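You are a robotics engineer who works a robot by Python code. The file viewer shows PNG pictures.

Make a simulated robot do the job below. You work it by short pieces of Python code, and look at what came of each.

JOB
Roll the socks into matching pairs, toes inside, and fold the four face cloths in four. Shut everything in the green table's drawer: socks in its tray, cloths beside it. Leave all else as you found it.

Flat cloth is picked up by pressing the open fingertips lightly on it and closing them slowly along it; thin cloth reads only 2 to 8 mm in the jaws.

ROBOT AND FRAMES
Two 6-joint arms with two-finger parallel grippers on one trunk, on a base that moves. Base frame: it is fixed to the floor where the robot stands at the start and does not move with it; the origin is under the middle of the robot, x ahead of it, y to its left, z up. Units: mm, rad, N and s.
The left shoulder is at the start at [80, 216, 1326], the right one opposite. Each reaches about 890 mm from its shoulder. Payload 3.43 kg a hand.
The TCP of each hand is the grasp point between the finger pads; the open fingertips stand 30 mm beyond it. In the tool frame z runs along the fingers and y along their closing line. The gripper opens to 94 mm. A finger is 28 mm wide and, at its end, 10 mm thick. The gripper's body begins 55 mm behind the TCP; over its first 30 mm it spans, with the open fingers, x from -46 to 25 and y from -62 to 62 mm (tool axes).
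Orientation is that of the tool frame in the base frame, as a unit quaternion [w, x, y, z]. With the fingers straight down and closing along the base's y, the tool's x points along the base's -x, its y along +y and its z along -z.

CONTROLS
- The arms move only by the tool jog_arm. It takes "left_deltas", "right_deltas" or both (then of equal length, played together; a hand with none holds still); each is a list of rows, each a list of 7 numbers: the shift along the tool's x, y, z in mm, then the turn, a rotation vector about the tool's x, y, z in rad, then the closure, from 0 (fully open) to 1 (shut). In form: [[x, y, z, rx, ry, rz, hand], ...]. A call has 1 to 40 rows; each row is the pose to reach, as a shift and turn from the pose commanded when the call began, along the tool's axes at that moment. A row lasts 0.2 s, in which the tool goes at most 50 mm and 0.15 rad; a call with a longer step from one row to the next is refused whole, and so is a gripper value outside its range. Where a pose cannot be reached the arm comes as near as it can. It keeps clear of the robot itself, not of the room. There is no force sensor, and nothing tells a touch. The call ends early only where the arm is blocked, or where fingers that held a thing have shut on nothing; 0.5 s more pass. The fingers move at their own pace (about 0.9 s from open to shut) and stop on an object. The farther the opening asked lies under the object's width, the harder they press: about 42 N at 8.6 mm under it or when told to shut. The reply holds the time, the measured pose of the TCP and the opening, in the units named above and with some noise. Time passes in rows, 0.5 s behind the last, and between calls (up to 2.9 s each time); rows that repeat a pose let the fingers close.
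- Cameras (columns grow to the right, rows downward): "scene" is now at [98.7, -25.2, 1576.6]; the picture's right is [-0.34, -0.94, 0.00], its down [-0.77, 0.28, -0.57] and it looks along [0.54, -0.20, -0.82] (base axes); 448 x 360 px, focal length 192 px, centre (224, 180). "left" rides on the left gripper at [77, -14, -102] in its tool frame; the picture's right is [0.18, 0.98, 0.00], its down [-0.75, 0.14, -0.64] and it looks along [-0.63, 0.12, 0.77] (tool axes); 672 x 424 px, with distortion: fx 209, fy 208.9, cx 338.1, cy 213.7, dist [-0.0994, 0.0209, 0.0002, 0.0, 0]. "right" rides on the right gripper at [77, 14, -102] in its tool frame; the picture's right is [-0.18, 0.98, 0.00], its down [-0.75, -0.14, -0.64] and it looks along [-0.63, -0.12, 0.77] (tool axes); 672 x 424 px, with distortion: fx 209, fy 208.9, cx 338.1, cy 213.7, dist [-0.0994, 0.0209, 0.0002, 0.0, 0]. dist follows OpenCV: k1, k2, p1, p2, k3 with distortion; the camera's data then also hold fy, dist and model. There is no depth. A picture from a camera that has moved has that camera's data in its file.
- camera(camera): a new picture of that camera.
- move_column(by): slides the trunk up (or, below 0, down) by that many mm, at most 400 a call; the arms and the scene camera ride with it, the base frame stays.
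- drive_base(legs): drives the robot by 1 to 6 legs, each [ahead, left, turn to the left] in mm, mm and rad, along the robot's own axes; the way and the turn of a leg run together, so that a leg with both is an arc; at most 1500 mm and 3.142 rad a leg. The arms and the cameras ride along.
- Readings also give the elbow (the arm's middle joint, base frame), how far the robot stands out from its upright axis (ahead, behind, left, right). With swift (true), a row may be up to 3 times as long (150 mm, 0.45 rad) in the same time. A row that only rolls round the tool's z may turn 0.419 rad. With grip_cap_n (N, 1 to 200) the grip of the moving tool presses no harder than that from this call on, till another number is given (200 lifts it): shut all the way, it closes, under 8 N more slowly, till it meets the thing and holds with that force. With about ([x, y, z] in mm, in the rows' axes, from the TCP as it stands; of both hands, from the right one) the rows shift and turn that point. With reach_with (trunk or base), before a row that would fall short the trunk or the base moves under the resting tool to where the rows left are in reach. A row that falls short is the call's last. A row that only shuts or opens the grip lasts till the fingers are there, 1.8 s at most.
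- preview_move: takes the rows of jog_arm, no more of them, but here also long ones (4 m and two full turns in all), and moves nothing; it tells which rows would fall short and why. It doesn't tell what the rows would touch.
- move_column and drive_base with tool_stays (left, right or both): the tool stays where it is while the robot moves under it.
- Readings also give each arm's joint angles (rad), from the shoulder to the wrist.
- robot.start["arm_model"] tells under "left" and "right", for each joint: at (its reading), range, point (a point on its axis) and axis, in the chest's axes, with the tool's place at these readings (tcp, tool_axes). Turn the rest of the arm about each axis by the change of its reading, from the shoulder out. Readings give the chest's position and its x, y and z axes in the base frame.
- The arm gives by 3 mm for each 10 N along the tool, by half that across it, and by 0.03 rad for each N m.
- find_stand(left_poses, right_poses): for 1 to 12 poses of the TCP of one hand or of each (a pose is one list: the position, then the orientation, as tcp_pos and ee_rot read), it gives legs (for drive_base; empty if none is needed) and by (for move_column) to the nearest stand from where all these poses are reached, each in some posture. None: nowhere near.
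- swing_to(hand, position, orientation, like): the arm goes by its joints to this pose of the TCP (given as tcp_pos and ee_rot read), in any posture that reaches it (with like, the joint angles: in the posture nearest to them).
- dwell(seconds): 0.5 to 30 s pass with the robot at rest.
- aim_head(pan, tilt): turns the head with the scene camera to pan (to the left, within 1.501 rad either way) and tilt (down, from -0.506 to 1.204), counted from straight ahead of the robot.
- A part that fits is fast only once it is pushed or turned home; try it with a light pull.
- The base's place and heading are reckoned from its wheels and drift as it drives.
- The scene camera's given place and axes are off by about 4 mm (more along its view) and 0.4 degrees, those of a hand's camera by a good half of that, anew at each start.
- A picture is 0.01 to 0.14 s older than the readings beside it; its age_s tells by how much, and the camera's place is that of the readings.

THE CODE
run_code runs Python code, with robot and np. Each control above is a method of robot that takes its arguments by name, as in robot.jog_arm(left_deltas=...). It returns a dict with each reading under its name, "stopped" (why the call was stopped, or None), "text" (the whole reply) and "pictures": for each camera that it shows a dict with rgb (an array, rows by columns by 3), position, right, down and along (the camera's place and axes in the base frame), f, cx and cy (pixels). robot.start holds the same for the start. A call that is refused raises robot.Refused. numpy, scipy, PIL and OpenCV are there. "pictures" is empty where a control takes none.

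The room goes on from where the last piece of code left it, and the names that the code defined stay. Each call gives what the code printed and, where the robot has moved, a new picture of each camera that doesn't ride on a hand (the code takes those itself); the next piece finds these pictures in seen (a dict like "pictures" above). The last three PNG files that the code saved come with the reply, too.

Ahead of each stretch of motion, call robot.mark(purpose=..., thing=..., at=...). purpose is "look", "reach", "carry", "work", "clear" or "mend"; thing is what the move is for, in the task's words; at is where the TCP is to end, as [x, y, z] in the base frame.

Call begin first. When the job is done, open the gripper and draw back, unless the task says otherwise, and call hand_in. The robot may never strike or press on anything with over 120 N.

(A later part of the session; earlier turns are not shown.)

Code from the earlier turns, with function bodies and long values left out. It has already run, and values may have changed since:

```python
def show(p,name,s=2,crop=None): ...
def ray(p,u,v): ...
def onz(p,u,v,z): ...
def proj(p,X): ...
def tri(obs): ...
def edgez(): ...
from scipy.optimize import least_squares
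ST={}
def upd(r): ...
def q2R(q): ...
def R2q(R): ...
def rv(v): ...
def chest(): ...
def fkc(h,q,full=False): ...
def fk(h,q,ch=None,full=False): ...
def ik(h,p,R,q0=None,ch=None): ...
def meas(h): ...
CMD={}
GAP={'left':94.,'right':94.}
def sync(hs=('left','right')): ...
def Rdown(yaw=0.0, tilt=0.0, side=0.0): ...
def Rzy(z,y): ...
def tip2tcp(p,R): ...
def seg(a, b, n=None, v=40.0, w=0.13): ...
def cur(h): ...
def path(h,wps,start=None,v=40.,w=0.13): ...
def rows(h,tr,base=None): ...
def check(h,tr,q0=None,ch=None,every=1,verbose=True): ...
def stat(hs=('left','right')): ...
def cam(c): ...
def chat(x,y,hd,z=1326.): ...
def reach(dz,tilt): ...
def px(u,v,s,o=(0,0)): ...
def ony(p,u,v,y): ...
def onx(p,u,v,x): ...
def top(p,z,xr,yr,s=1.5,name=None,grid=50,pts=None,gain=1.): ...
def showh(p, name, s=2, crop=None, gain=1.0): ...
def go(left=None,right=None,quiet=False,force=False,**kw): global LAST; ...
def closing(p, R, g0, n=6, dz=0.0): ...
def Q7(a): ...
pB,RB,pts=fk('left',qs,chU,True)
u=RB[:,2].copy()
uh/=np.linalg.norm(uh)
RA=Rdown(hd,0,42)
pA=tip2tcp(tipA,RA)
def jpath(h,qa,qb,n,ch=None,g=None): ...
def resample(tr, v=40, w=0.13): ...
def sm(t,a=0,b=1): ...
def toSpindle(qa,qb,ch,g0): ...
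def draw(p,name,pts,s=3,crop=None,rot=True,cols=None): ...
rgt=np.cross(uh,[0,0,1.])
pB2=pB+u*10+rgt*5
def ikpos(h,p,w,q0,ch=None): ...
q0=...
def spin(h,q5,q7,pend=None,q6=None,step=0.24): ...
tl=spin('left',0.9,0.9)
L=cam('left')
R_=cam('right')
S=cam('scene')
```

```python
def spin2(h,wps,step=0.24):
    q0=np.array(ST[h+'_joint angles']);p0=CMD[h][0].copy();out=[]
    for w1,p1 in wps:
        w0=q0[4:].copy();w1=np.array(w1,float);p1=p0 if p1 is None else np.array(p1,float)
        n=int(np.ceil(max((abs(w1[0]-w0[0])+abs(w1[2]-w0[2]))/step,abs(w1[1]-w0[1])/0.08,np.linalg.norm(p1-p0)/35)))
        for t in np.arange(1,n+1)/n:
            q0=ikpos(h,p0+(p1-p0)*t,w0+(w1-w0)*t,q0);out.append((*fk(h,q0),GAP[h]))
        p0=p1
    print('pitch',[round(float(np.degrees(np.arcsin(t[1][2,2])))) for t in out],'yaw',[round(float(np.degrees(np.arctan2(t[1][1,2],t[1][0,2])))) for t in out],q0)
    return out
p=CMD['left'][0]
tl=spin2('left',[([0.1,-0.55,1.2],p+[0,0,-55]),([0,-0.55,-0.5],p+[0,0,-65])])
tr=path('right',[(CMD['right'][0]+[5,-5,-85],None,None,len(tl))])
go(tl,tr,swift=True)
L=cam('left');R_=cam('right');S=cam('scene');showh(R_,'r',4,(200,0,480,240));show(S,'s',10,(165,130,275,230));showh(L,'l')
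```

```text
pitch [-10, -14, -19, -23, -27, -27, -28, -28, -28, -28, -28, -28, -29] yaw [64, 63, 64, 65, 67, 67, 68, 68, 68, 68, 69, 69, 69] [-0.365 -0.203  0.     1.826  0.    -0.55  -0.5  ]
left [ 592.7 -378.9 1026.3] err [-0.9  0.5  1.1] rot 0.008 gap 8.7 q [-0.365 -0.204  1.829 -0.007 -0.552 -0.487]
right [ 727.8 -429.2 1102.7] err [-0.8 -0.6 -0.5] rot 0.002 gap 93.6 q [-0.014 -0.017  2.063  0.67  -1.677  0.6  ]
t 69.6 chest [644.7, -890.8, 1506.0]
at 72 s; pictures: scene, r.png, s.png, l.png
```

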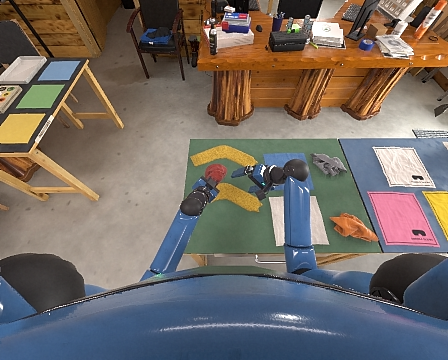

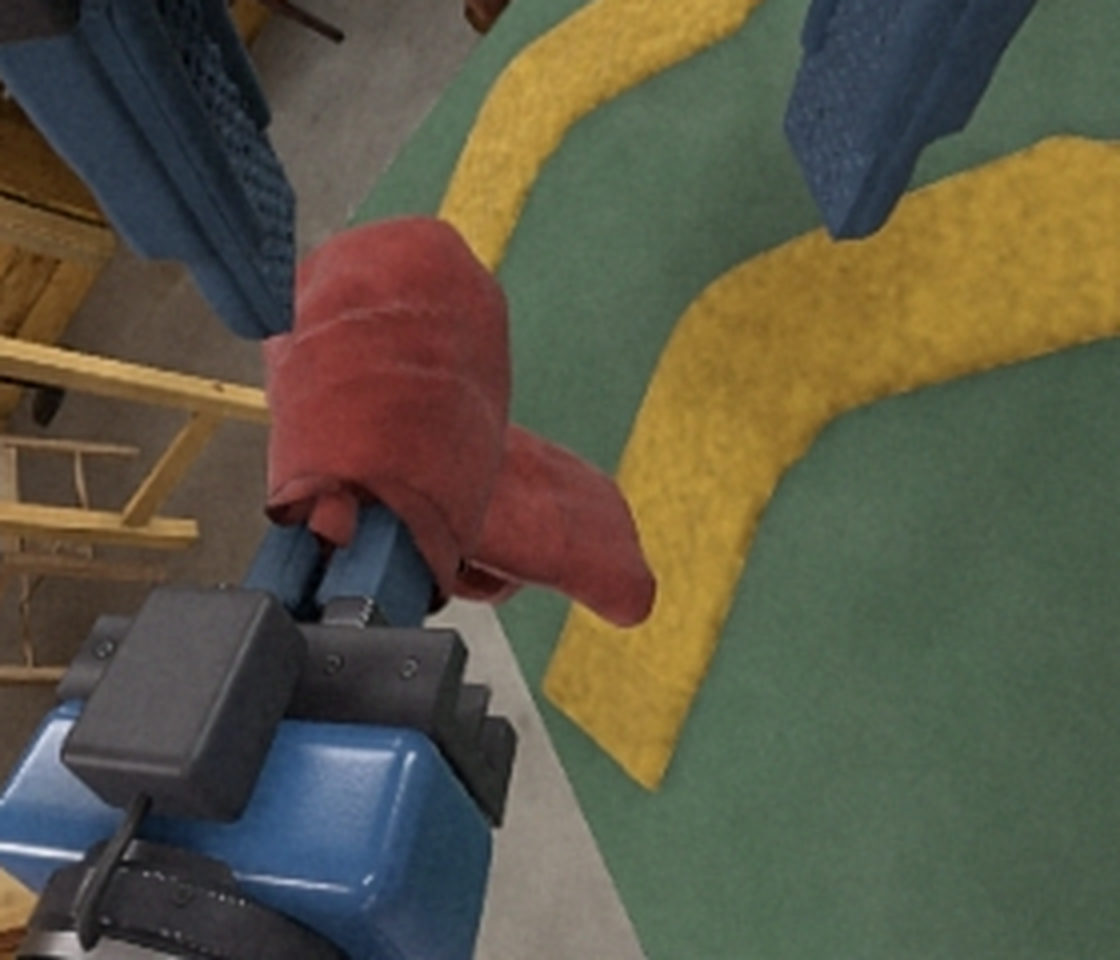

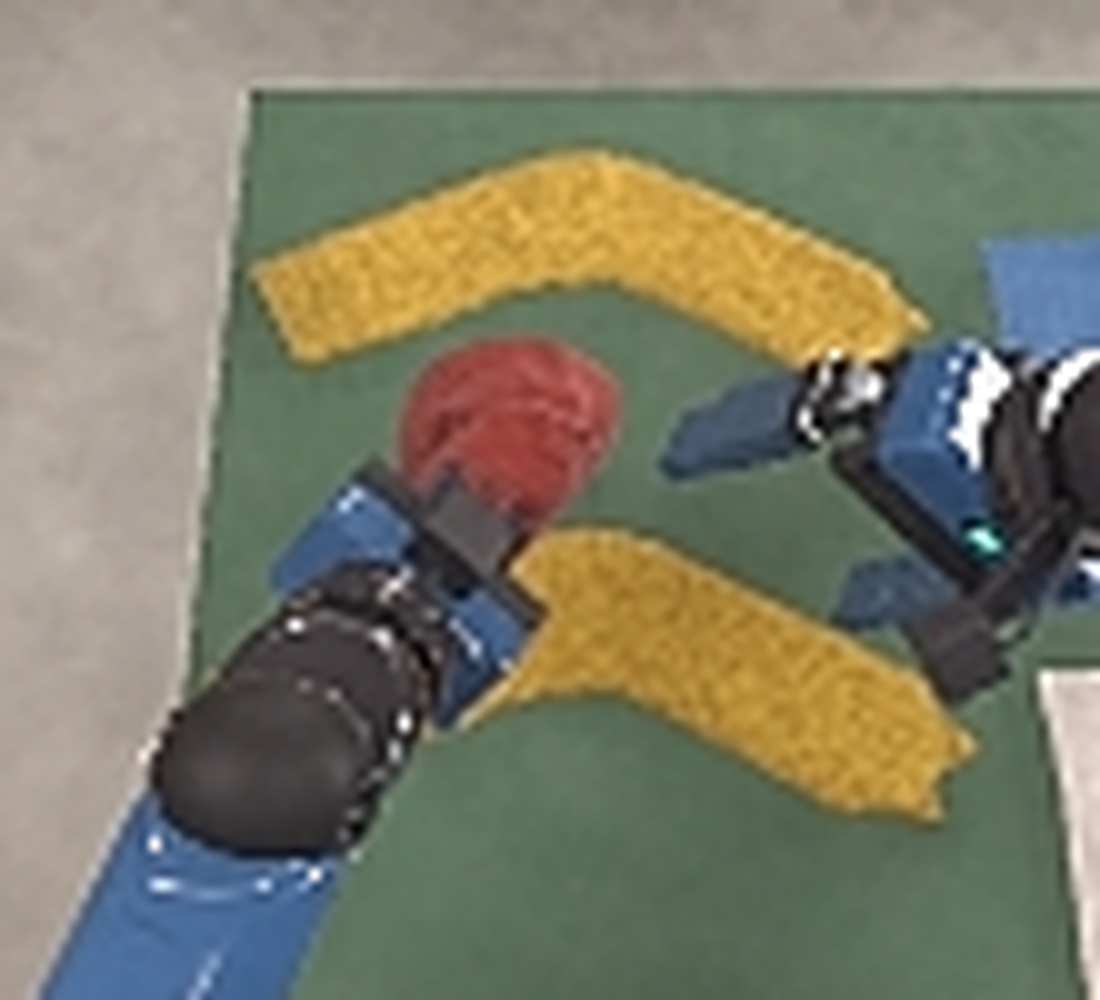

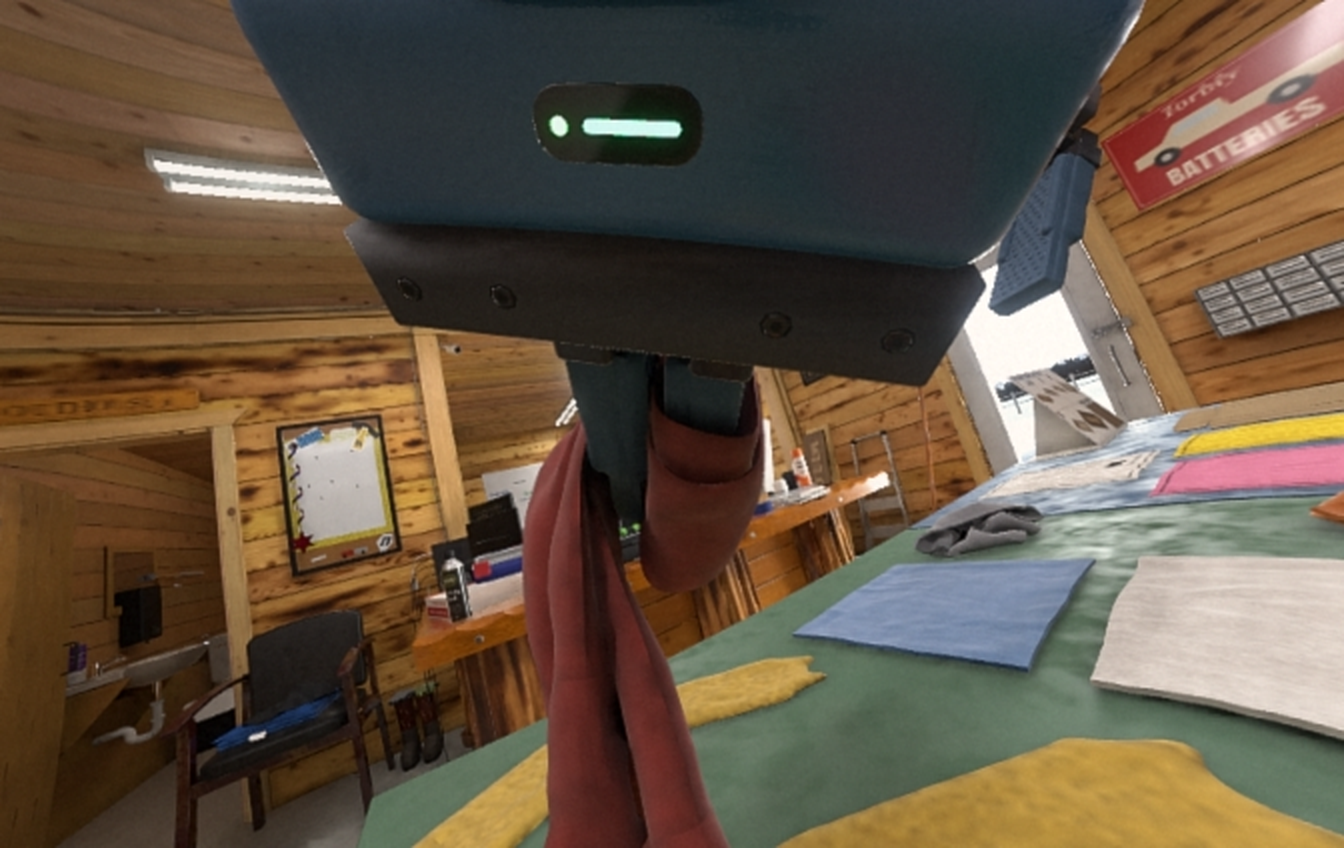

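```python
p=CMD['left'][0]
tl=spin2('left',[([-0.15,-0.18,-0.6],p+[0,0,25]),([-1.2,-0.18,-1.8],p+[0,0,5])])
go(tl,swift=True)
L=cam('left');R_=cam('right');S=cam('scene');showh(R_,'r',4,(200,0,480,240));show(S,'s',10,(165,130,275,230));showh(L,'l')
```

```text
pitch [-25, -22, -19, -16, -13, -13, -13, -13, -13, -12, -12, -12, -12, -11, -11] yaw [70, 70, 70, 70, 70, 71, 71, 72, 72, 73, 73, 74, 74, 74, 75] [-0.439 -0.234  0.     1.679 -1.2   -0.18  -1.8  ]
left [ 593.  -379.  1031.1] err [-0.6  0.4  0.9] rot 0.004 gap 8.7 q [-0.436 -0.234  1.681 -1.196 -0.176 -1.803]
t 75.1 chest [644.6, -891.0, 1506.0]
at 77 s; pictures: scene, r.png, s.png, l.png
```

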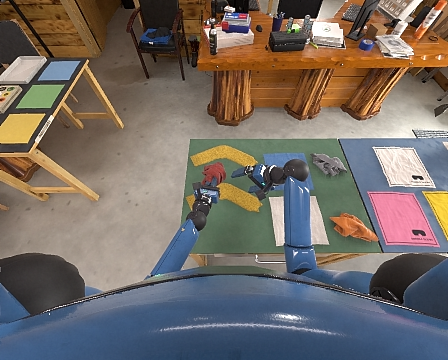

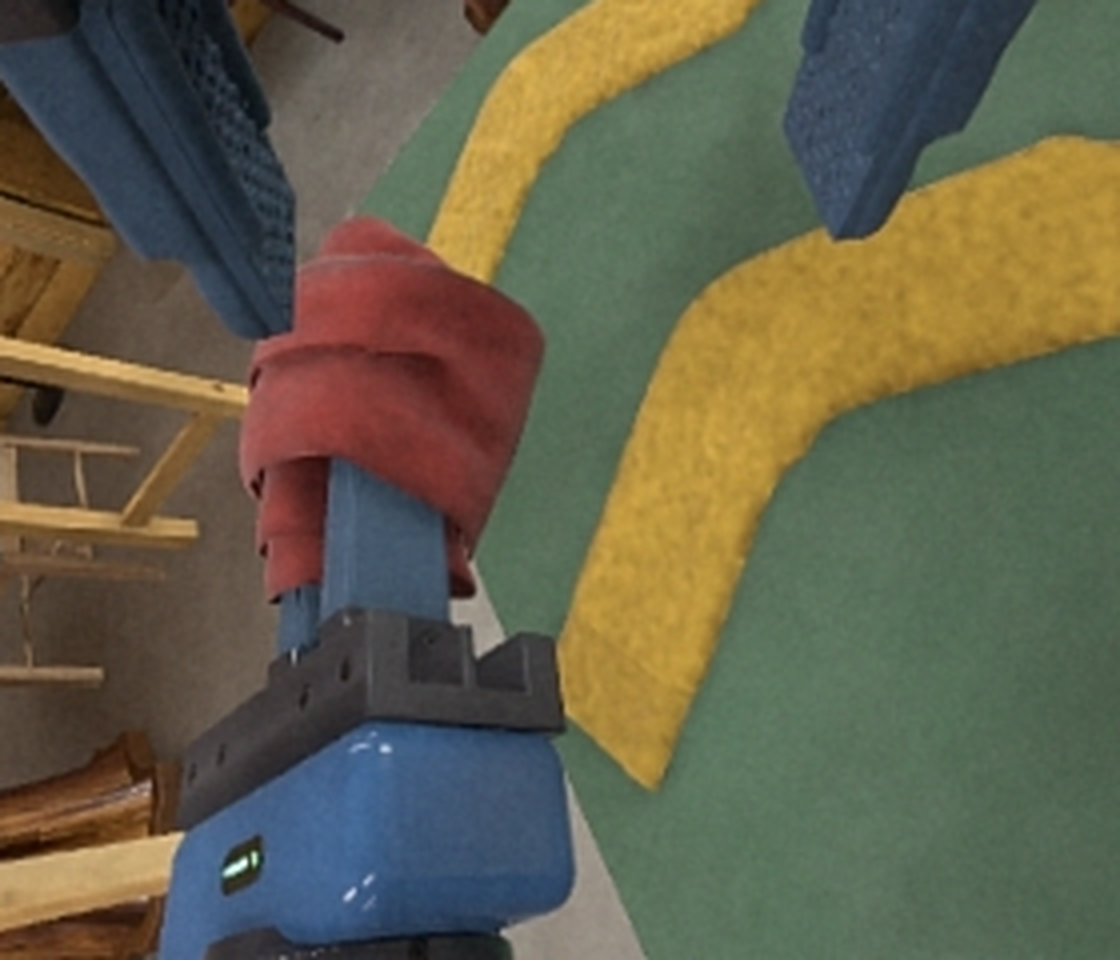

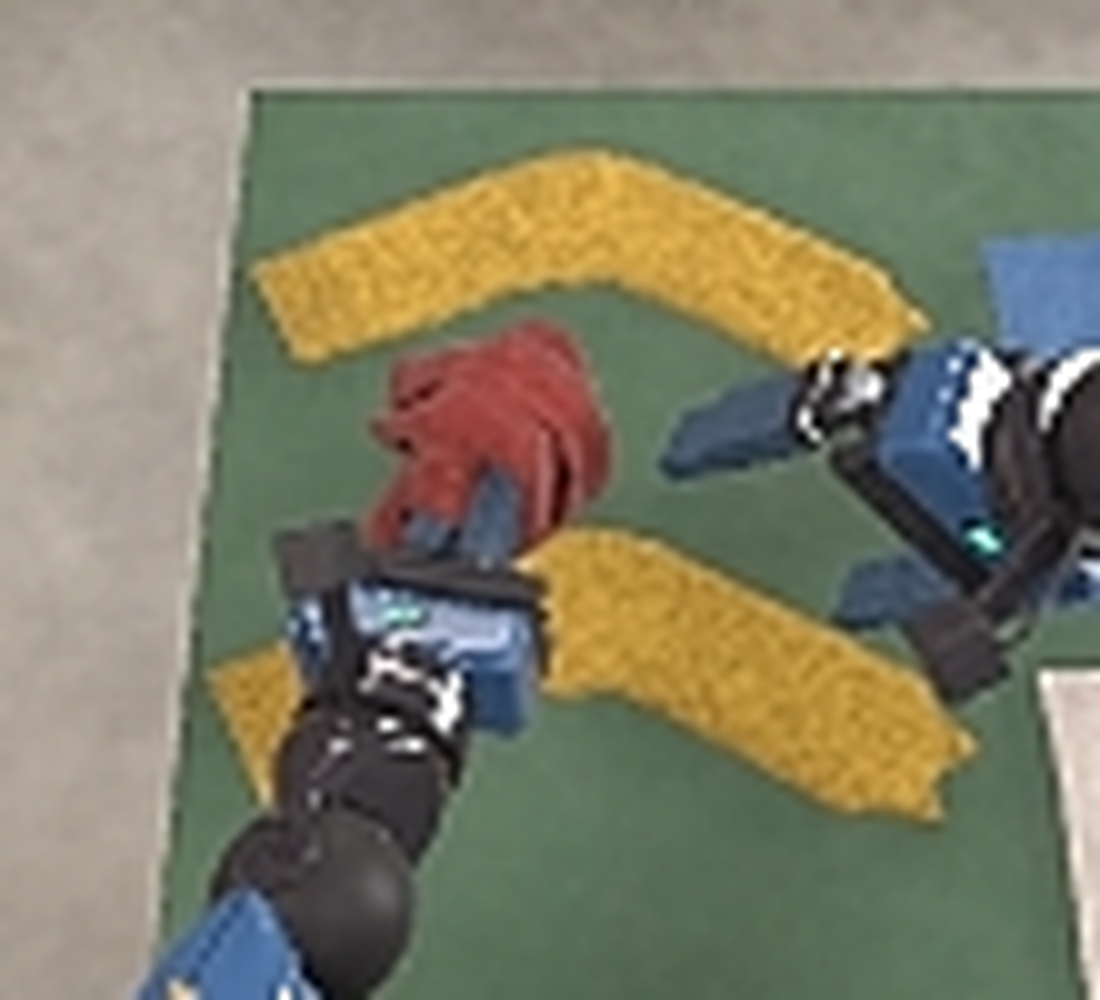

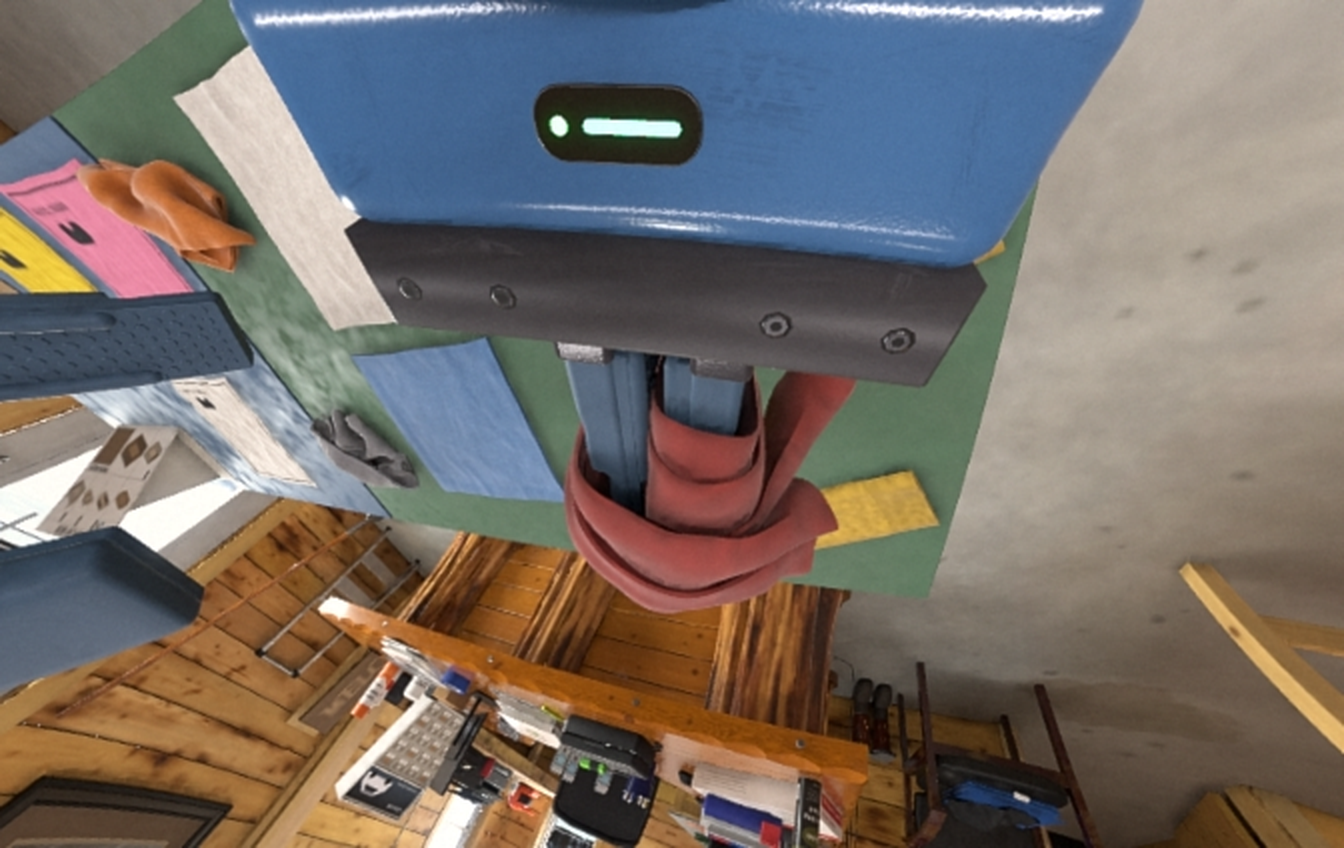

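```python
showh(L,'l',6,(220,90,420,260),1.2);show(S,'s',16,(190,152,240,197))
```

```text
at 77 s; pictures: l.png, s.png
```

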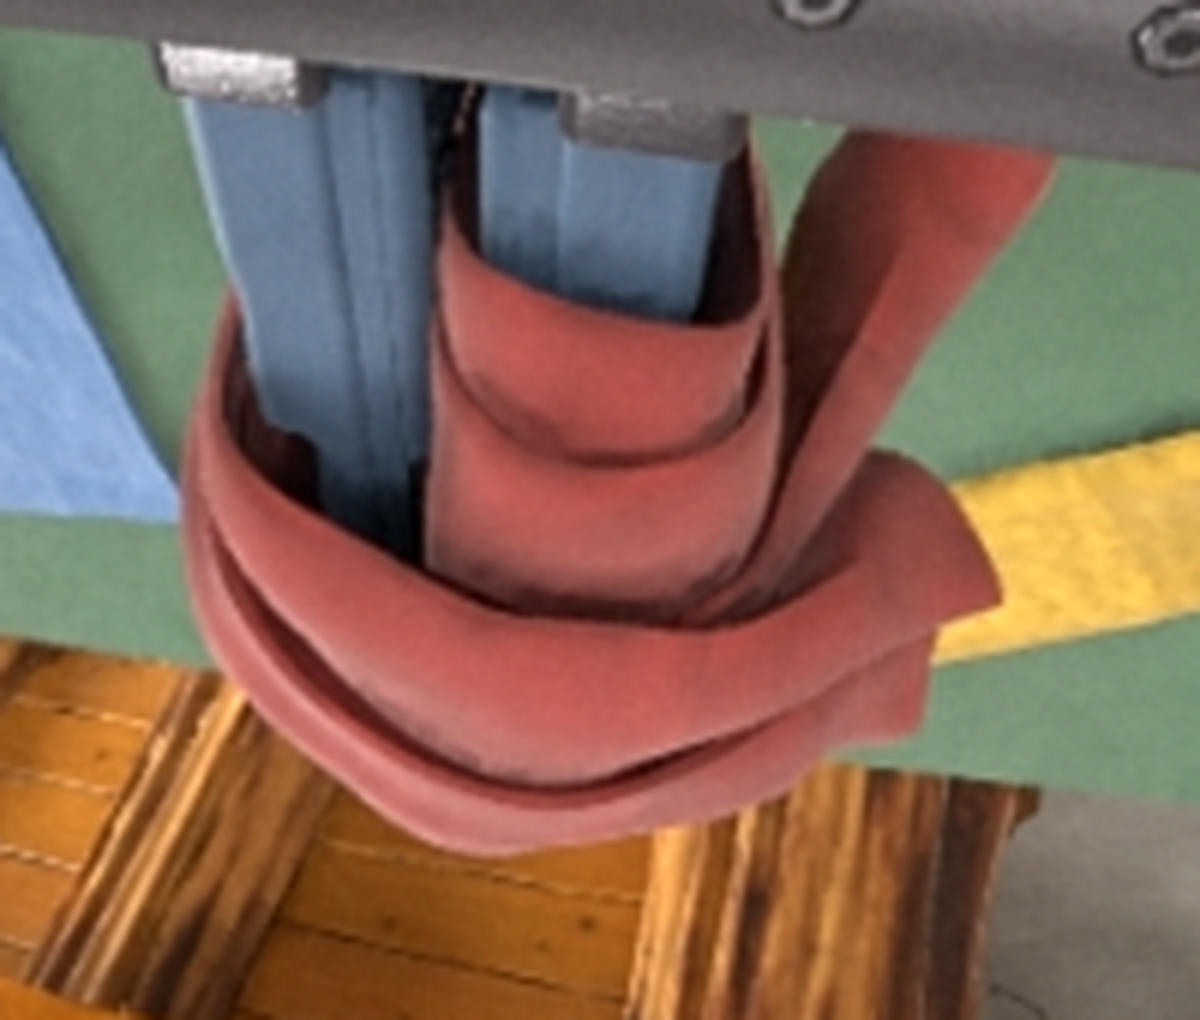

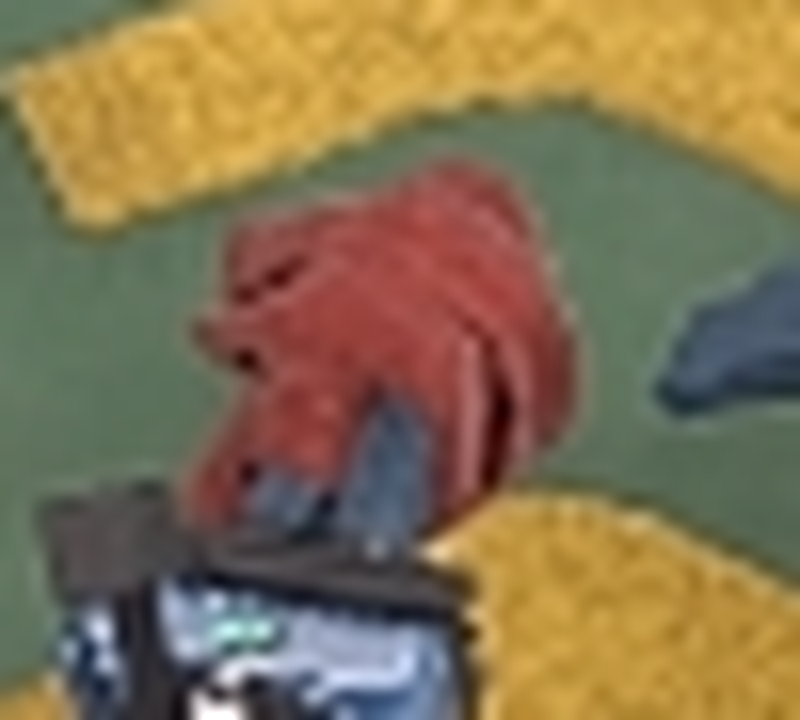

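```python
pB,RB=CMD['left'];u=RB[:,2].copy();uh=np.array([u[0],u[1],0]);uh/=np.linalg.norm(uh);hd=np.degrees(np.arctan2(u[1],u[0]));rgt=np.cross(uh,[0,0,1.])
def yawpath(h,p1,y0,y1,t0,t1,s0,s1,g1,n,tw=None):
    # leans are given for the heading tw and do not turn with the hand
    p0=CMD[h][0];g0=GAP[h];out=[]
    for t in np.arange(1,n+1)/n:
        R=Rdown(tw,t0+(t1-t0)*t,s0+(s1-s0)*t)@rv([0,0,-np.radians(y0+(y1-y0)*t-tw)])
        out.append((p0+(np.array(p1)-p0)*t,R,g0+(g1-g0)*t))
    return out
RA2=Rdown(hd,0,30)@rv([0,0,np.pi])
pA2=pB+u*40-RA2[:,2]*105
for sg in(1,-1):
    tr=yawpath('right',pA2,68,hd+sg*180,0,0,42,30,94,13,tw=hd);check('right',tr)
print(pA2,CMD['right'][0])
```

```text
right n 13 maxerr 0.0 at 0 min [-0.24  0.05  1.76  0.46 -1.77 -2.47] max [-0.02  0.31  2.    0.69 -1.75  0.39] end [-0.24  0.31  1.76  0.46 -1.77 -2.47] maxstep 0.24
right n 13 maxerr 138.1 at 12 min [-0.18  0.05  1.54  0.53 -1.76  0.87] max [-0.02  0.28  2.    0.78 -1.58  3.  ] end [-0.06  0.28  1.54  0.78 -1.58  3.  ] maxstep 0.25
[ 654.639 -355.393 1113.631] [ 728.602 -428.618 1103.183]
at 77 s; pictures: none, as the robot has not moved
```

```python
robot.mark(purpose='reach',thing='outer turn of the red roll',at=[float(x) for x in pB+u*25])
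tr=yawpath('right',pA2,68,hd+180,0,0,42,30,94,12,tw=hd)
go(right=tr,swift=True)
L=cam('left');R_=cam('right');S=cam('scene')
ax=np.array([pB+u*t for t in range(-50,91,10)])
draw(R_,'r',[ax,pB+u*30],4,(200,0,480,240));show(S,'s',10,(165,130,275,230));showh(L,'l')
```

```text
right [ 653.4 -355.3 1114. ] err [-1.2  0.1  0.4] rot 0.006 gap 93.6 q [-0.248  0.311  1.761  0.457 -1.775 -2.464]
t 80.8 chest [644.5, -890.9, 1506.0]
at 83 s; pictures: scene, r.png, s.png, l.png
```

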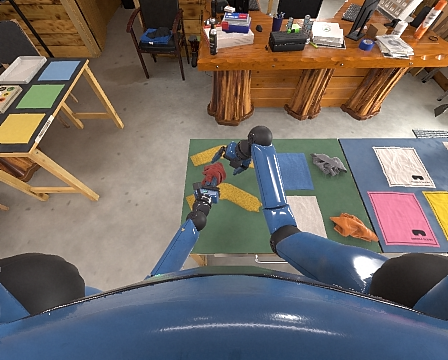

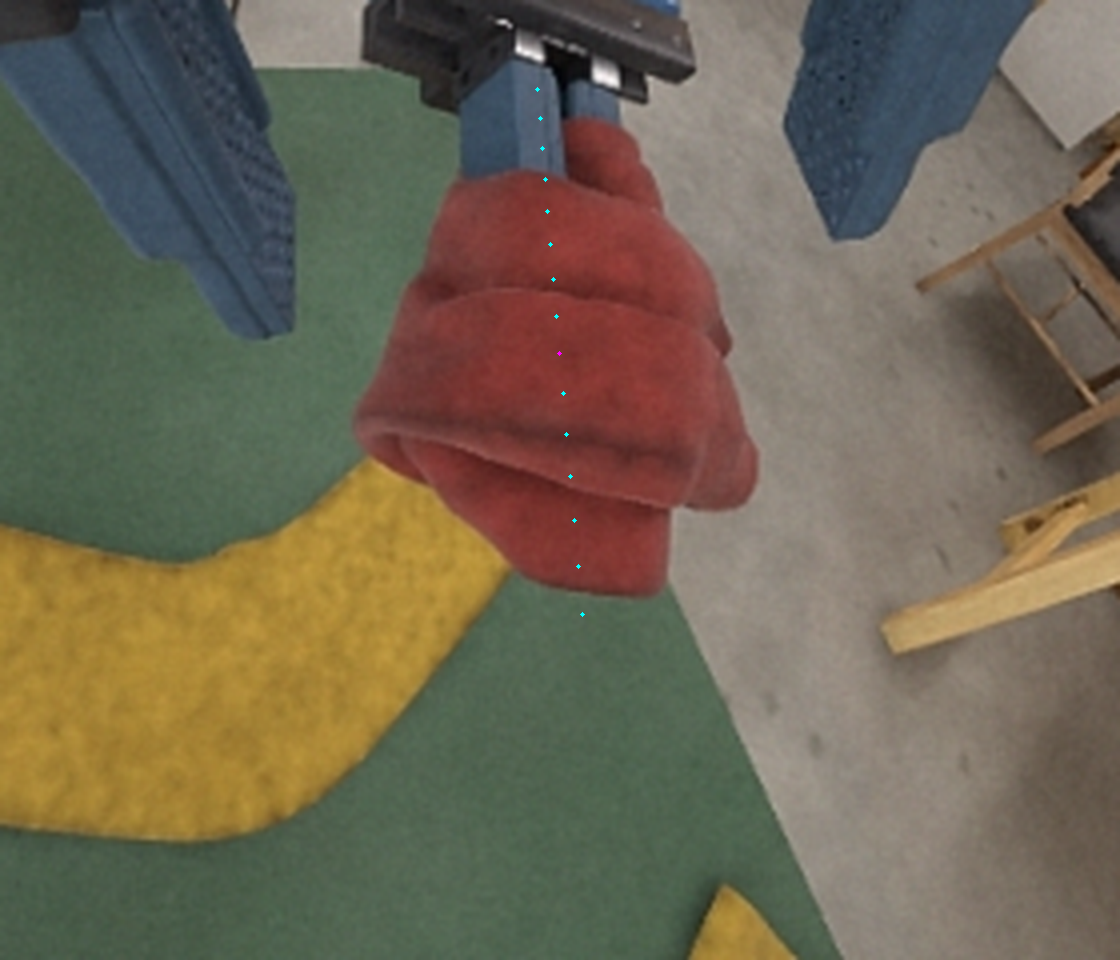

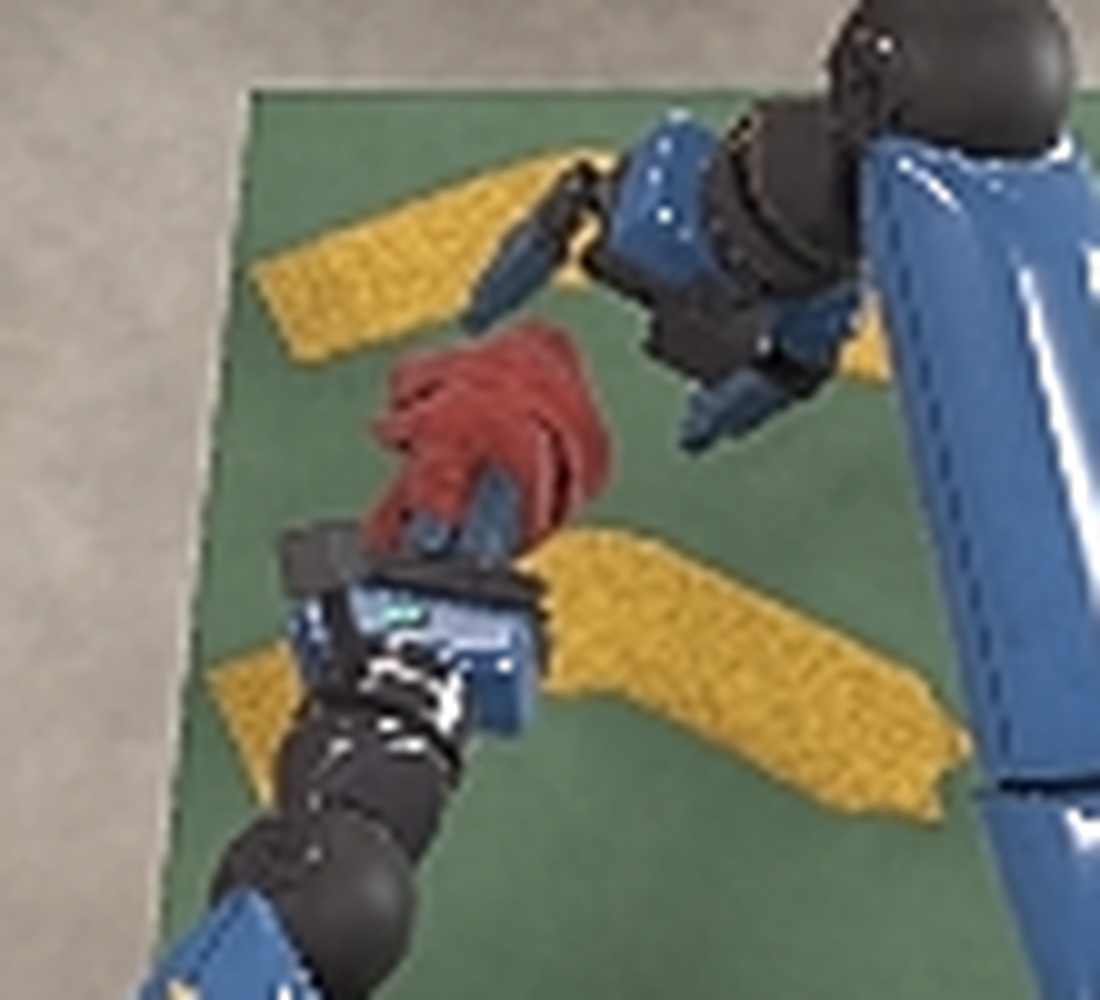

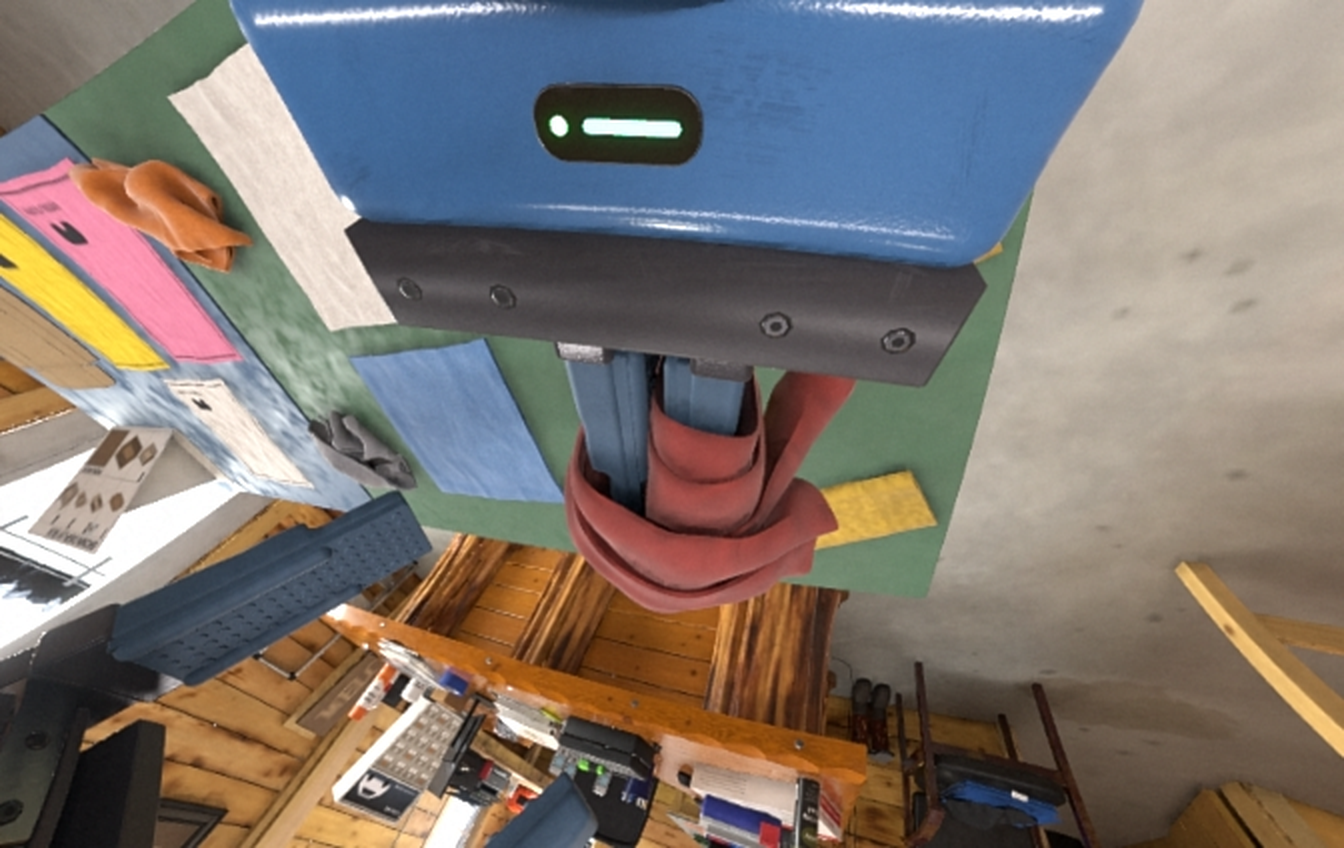

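```python
lines=[np.array([pB+u*t-rgt*35+[0,0,-d] for d in range(0,161,10)]) for t in (0,40,80)]
draw(L,'l',lines,5,(200,90,440,330));draw(R_,'r',lines,5,(230,40,450,240));draw(S,'s',lines,16,(185,150,245,205),False)
```

```text
at 83 s; pictures: l.png, r.png, s.png
```

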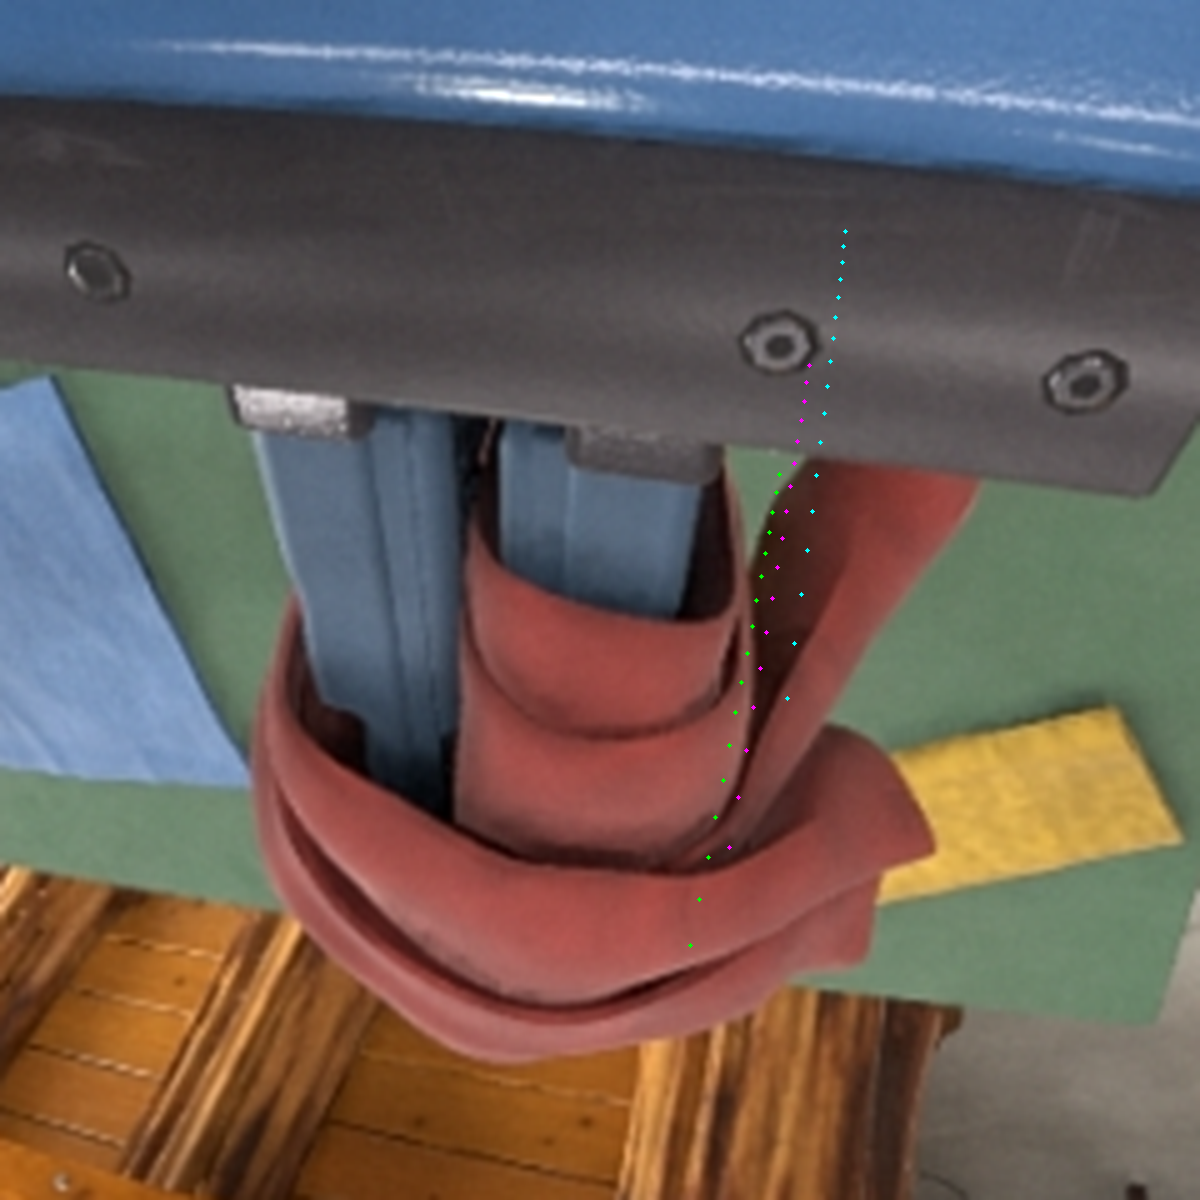

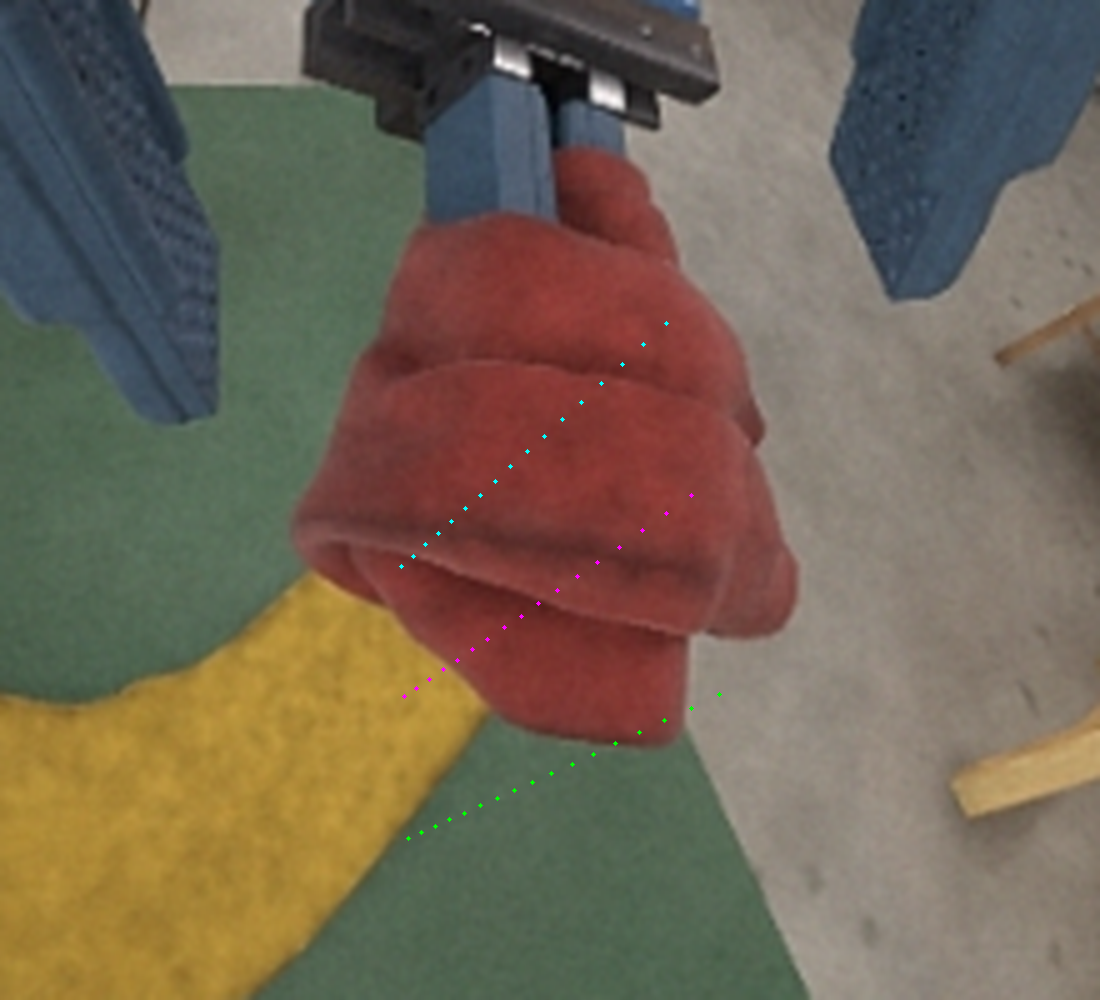

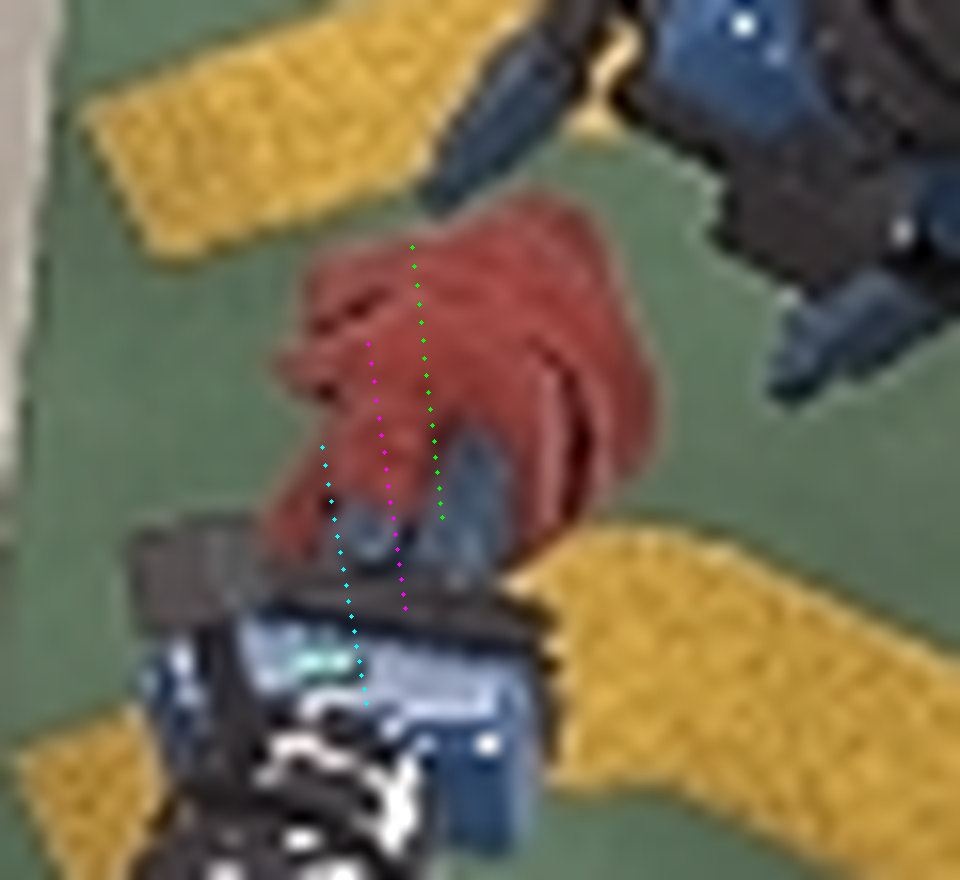

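```python
def pxr(u_,v_,s,crop):  # pixel of a picture that was cropped, scaled and turned by 180 degrees
    W=(crop[2]-crop[0])*s;H=(crop[3]-crop[1])*s;return px(W-1-u_,H-1-v_,s,crop[:2])
def loc(X): d=np.array(X)-pB;return np.array([d@u,d@rgt,d@np.cross(rgt,u)]).round()
cl=(200,90,440,330);cr=(230,40,450,240);cs=(185,150)
for a,b in [((975,490),(262,530)),((935,850),(275,365)),((865,960),(310,275)),((510,1060),(535,192))]:
    X,e=tri([(L,*pxr(*a,5,cl)),(S,*px(*b,16,cs))]);print(loc(X),e)
for a,b in [((935,850),(762,435)),((865,960),(797,590)),((865,960),(720,570))]:
    X,e=tri([(L,*pxr(*a,5,cl)),(R_,*pxr(*b,5,cr))]);print(loc(X),e)
showh(L,'l',10,(220,110,330,250),1.5)
```

```text
[  8. -58. -53.] [0.8, 0.8]
[ 24. -58.   1.] [1.6, 1.6]
[ 57. -59.   4.] [1.1, 1.1]
[91. -6. 24.] [4.1, 4.1]
[ 25. -60.  -0.] [0.6, 0.6]
[ 61. -61.   2.] [0.7, 0.7]
[ 56. -53.  -2.] [9.1, 9.1]
at 83 s; pictures: l.png
```

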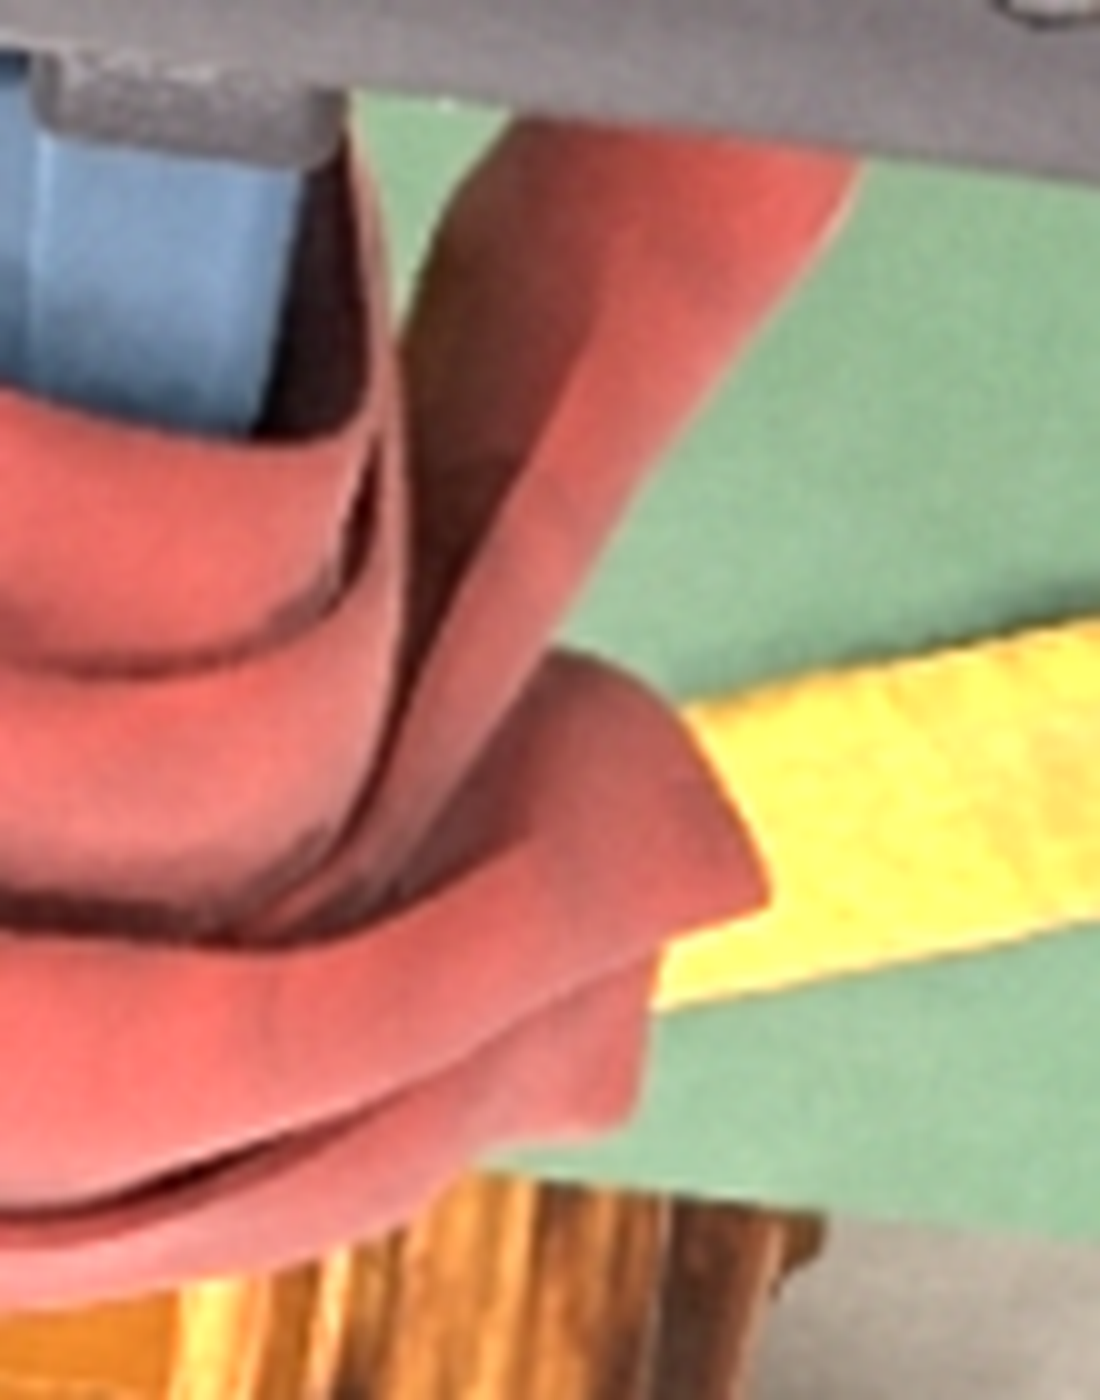

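```python
robot.mark(purpose='mend',thing='loose outer turn of the red roll',at=[float(x) for x in pB+[0,0,45]])
p=CMD['left'][0]
tl=spin2('left',[([-0.3,-0.18,-0.7],p+[0,0,40])])
tr=path('right',[(CMD['right'][0]+uh*50+rgt*45+[0,0,10],Rdown(hd,0,45)@rv([0,0,np.pi]),None,4)])
go(tl,tr,swift=True)
L=cam('left');R_=cam('right');S=cam('scene');showh(R_,'r',4,(200,0,480,260),1.3);show(S,'s',10,(165,130,275,230));showh(L,'l',2,None,1.3)
```

```text
pitch [-11, -11, -11, -11, -11, -11, -11, -11, -10] yaw [74, 74, 74, 73, 73, 72, 72, 71, 71] [-0.389 -0.257  0.     1.821 -0.3   -0.18  -0.7  ]
left [ 593.  -379.2 1070.9] err [-0.6  0.2  0.7] rot 0.006 gap 8.7 q [-0.389 -0.258  1.826 -0.319 -0.187 -0.679]
right [ 710.4 -318.8 1123.5] err [-0.9  0.3 -0.1] rot 0.005 gap 93.6 q [-0.019  0.321  1.667  0.752 -1.677 -2.649]
t 85.8 chest [644.4, -891.1, 1506.0]
at 88 s; pictures: scene, r.png, s.png, l.png
```

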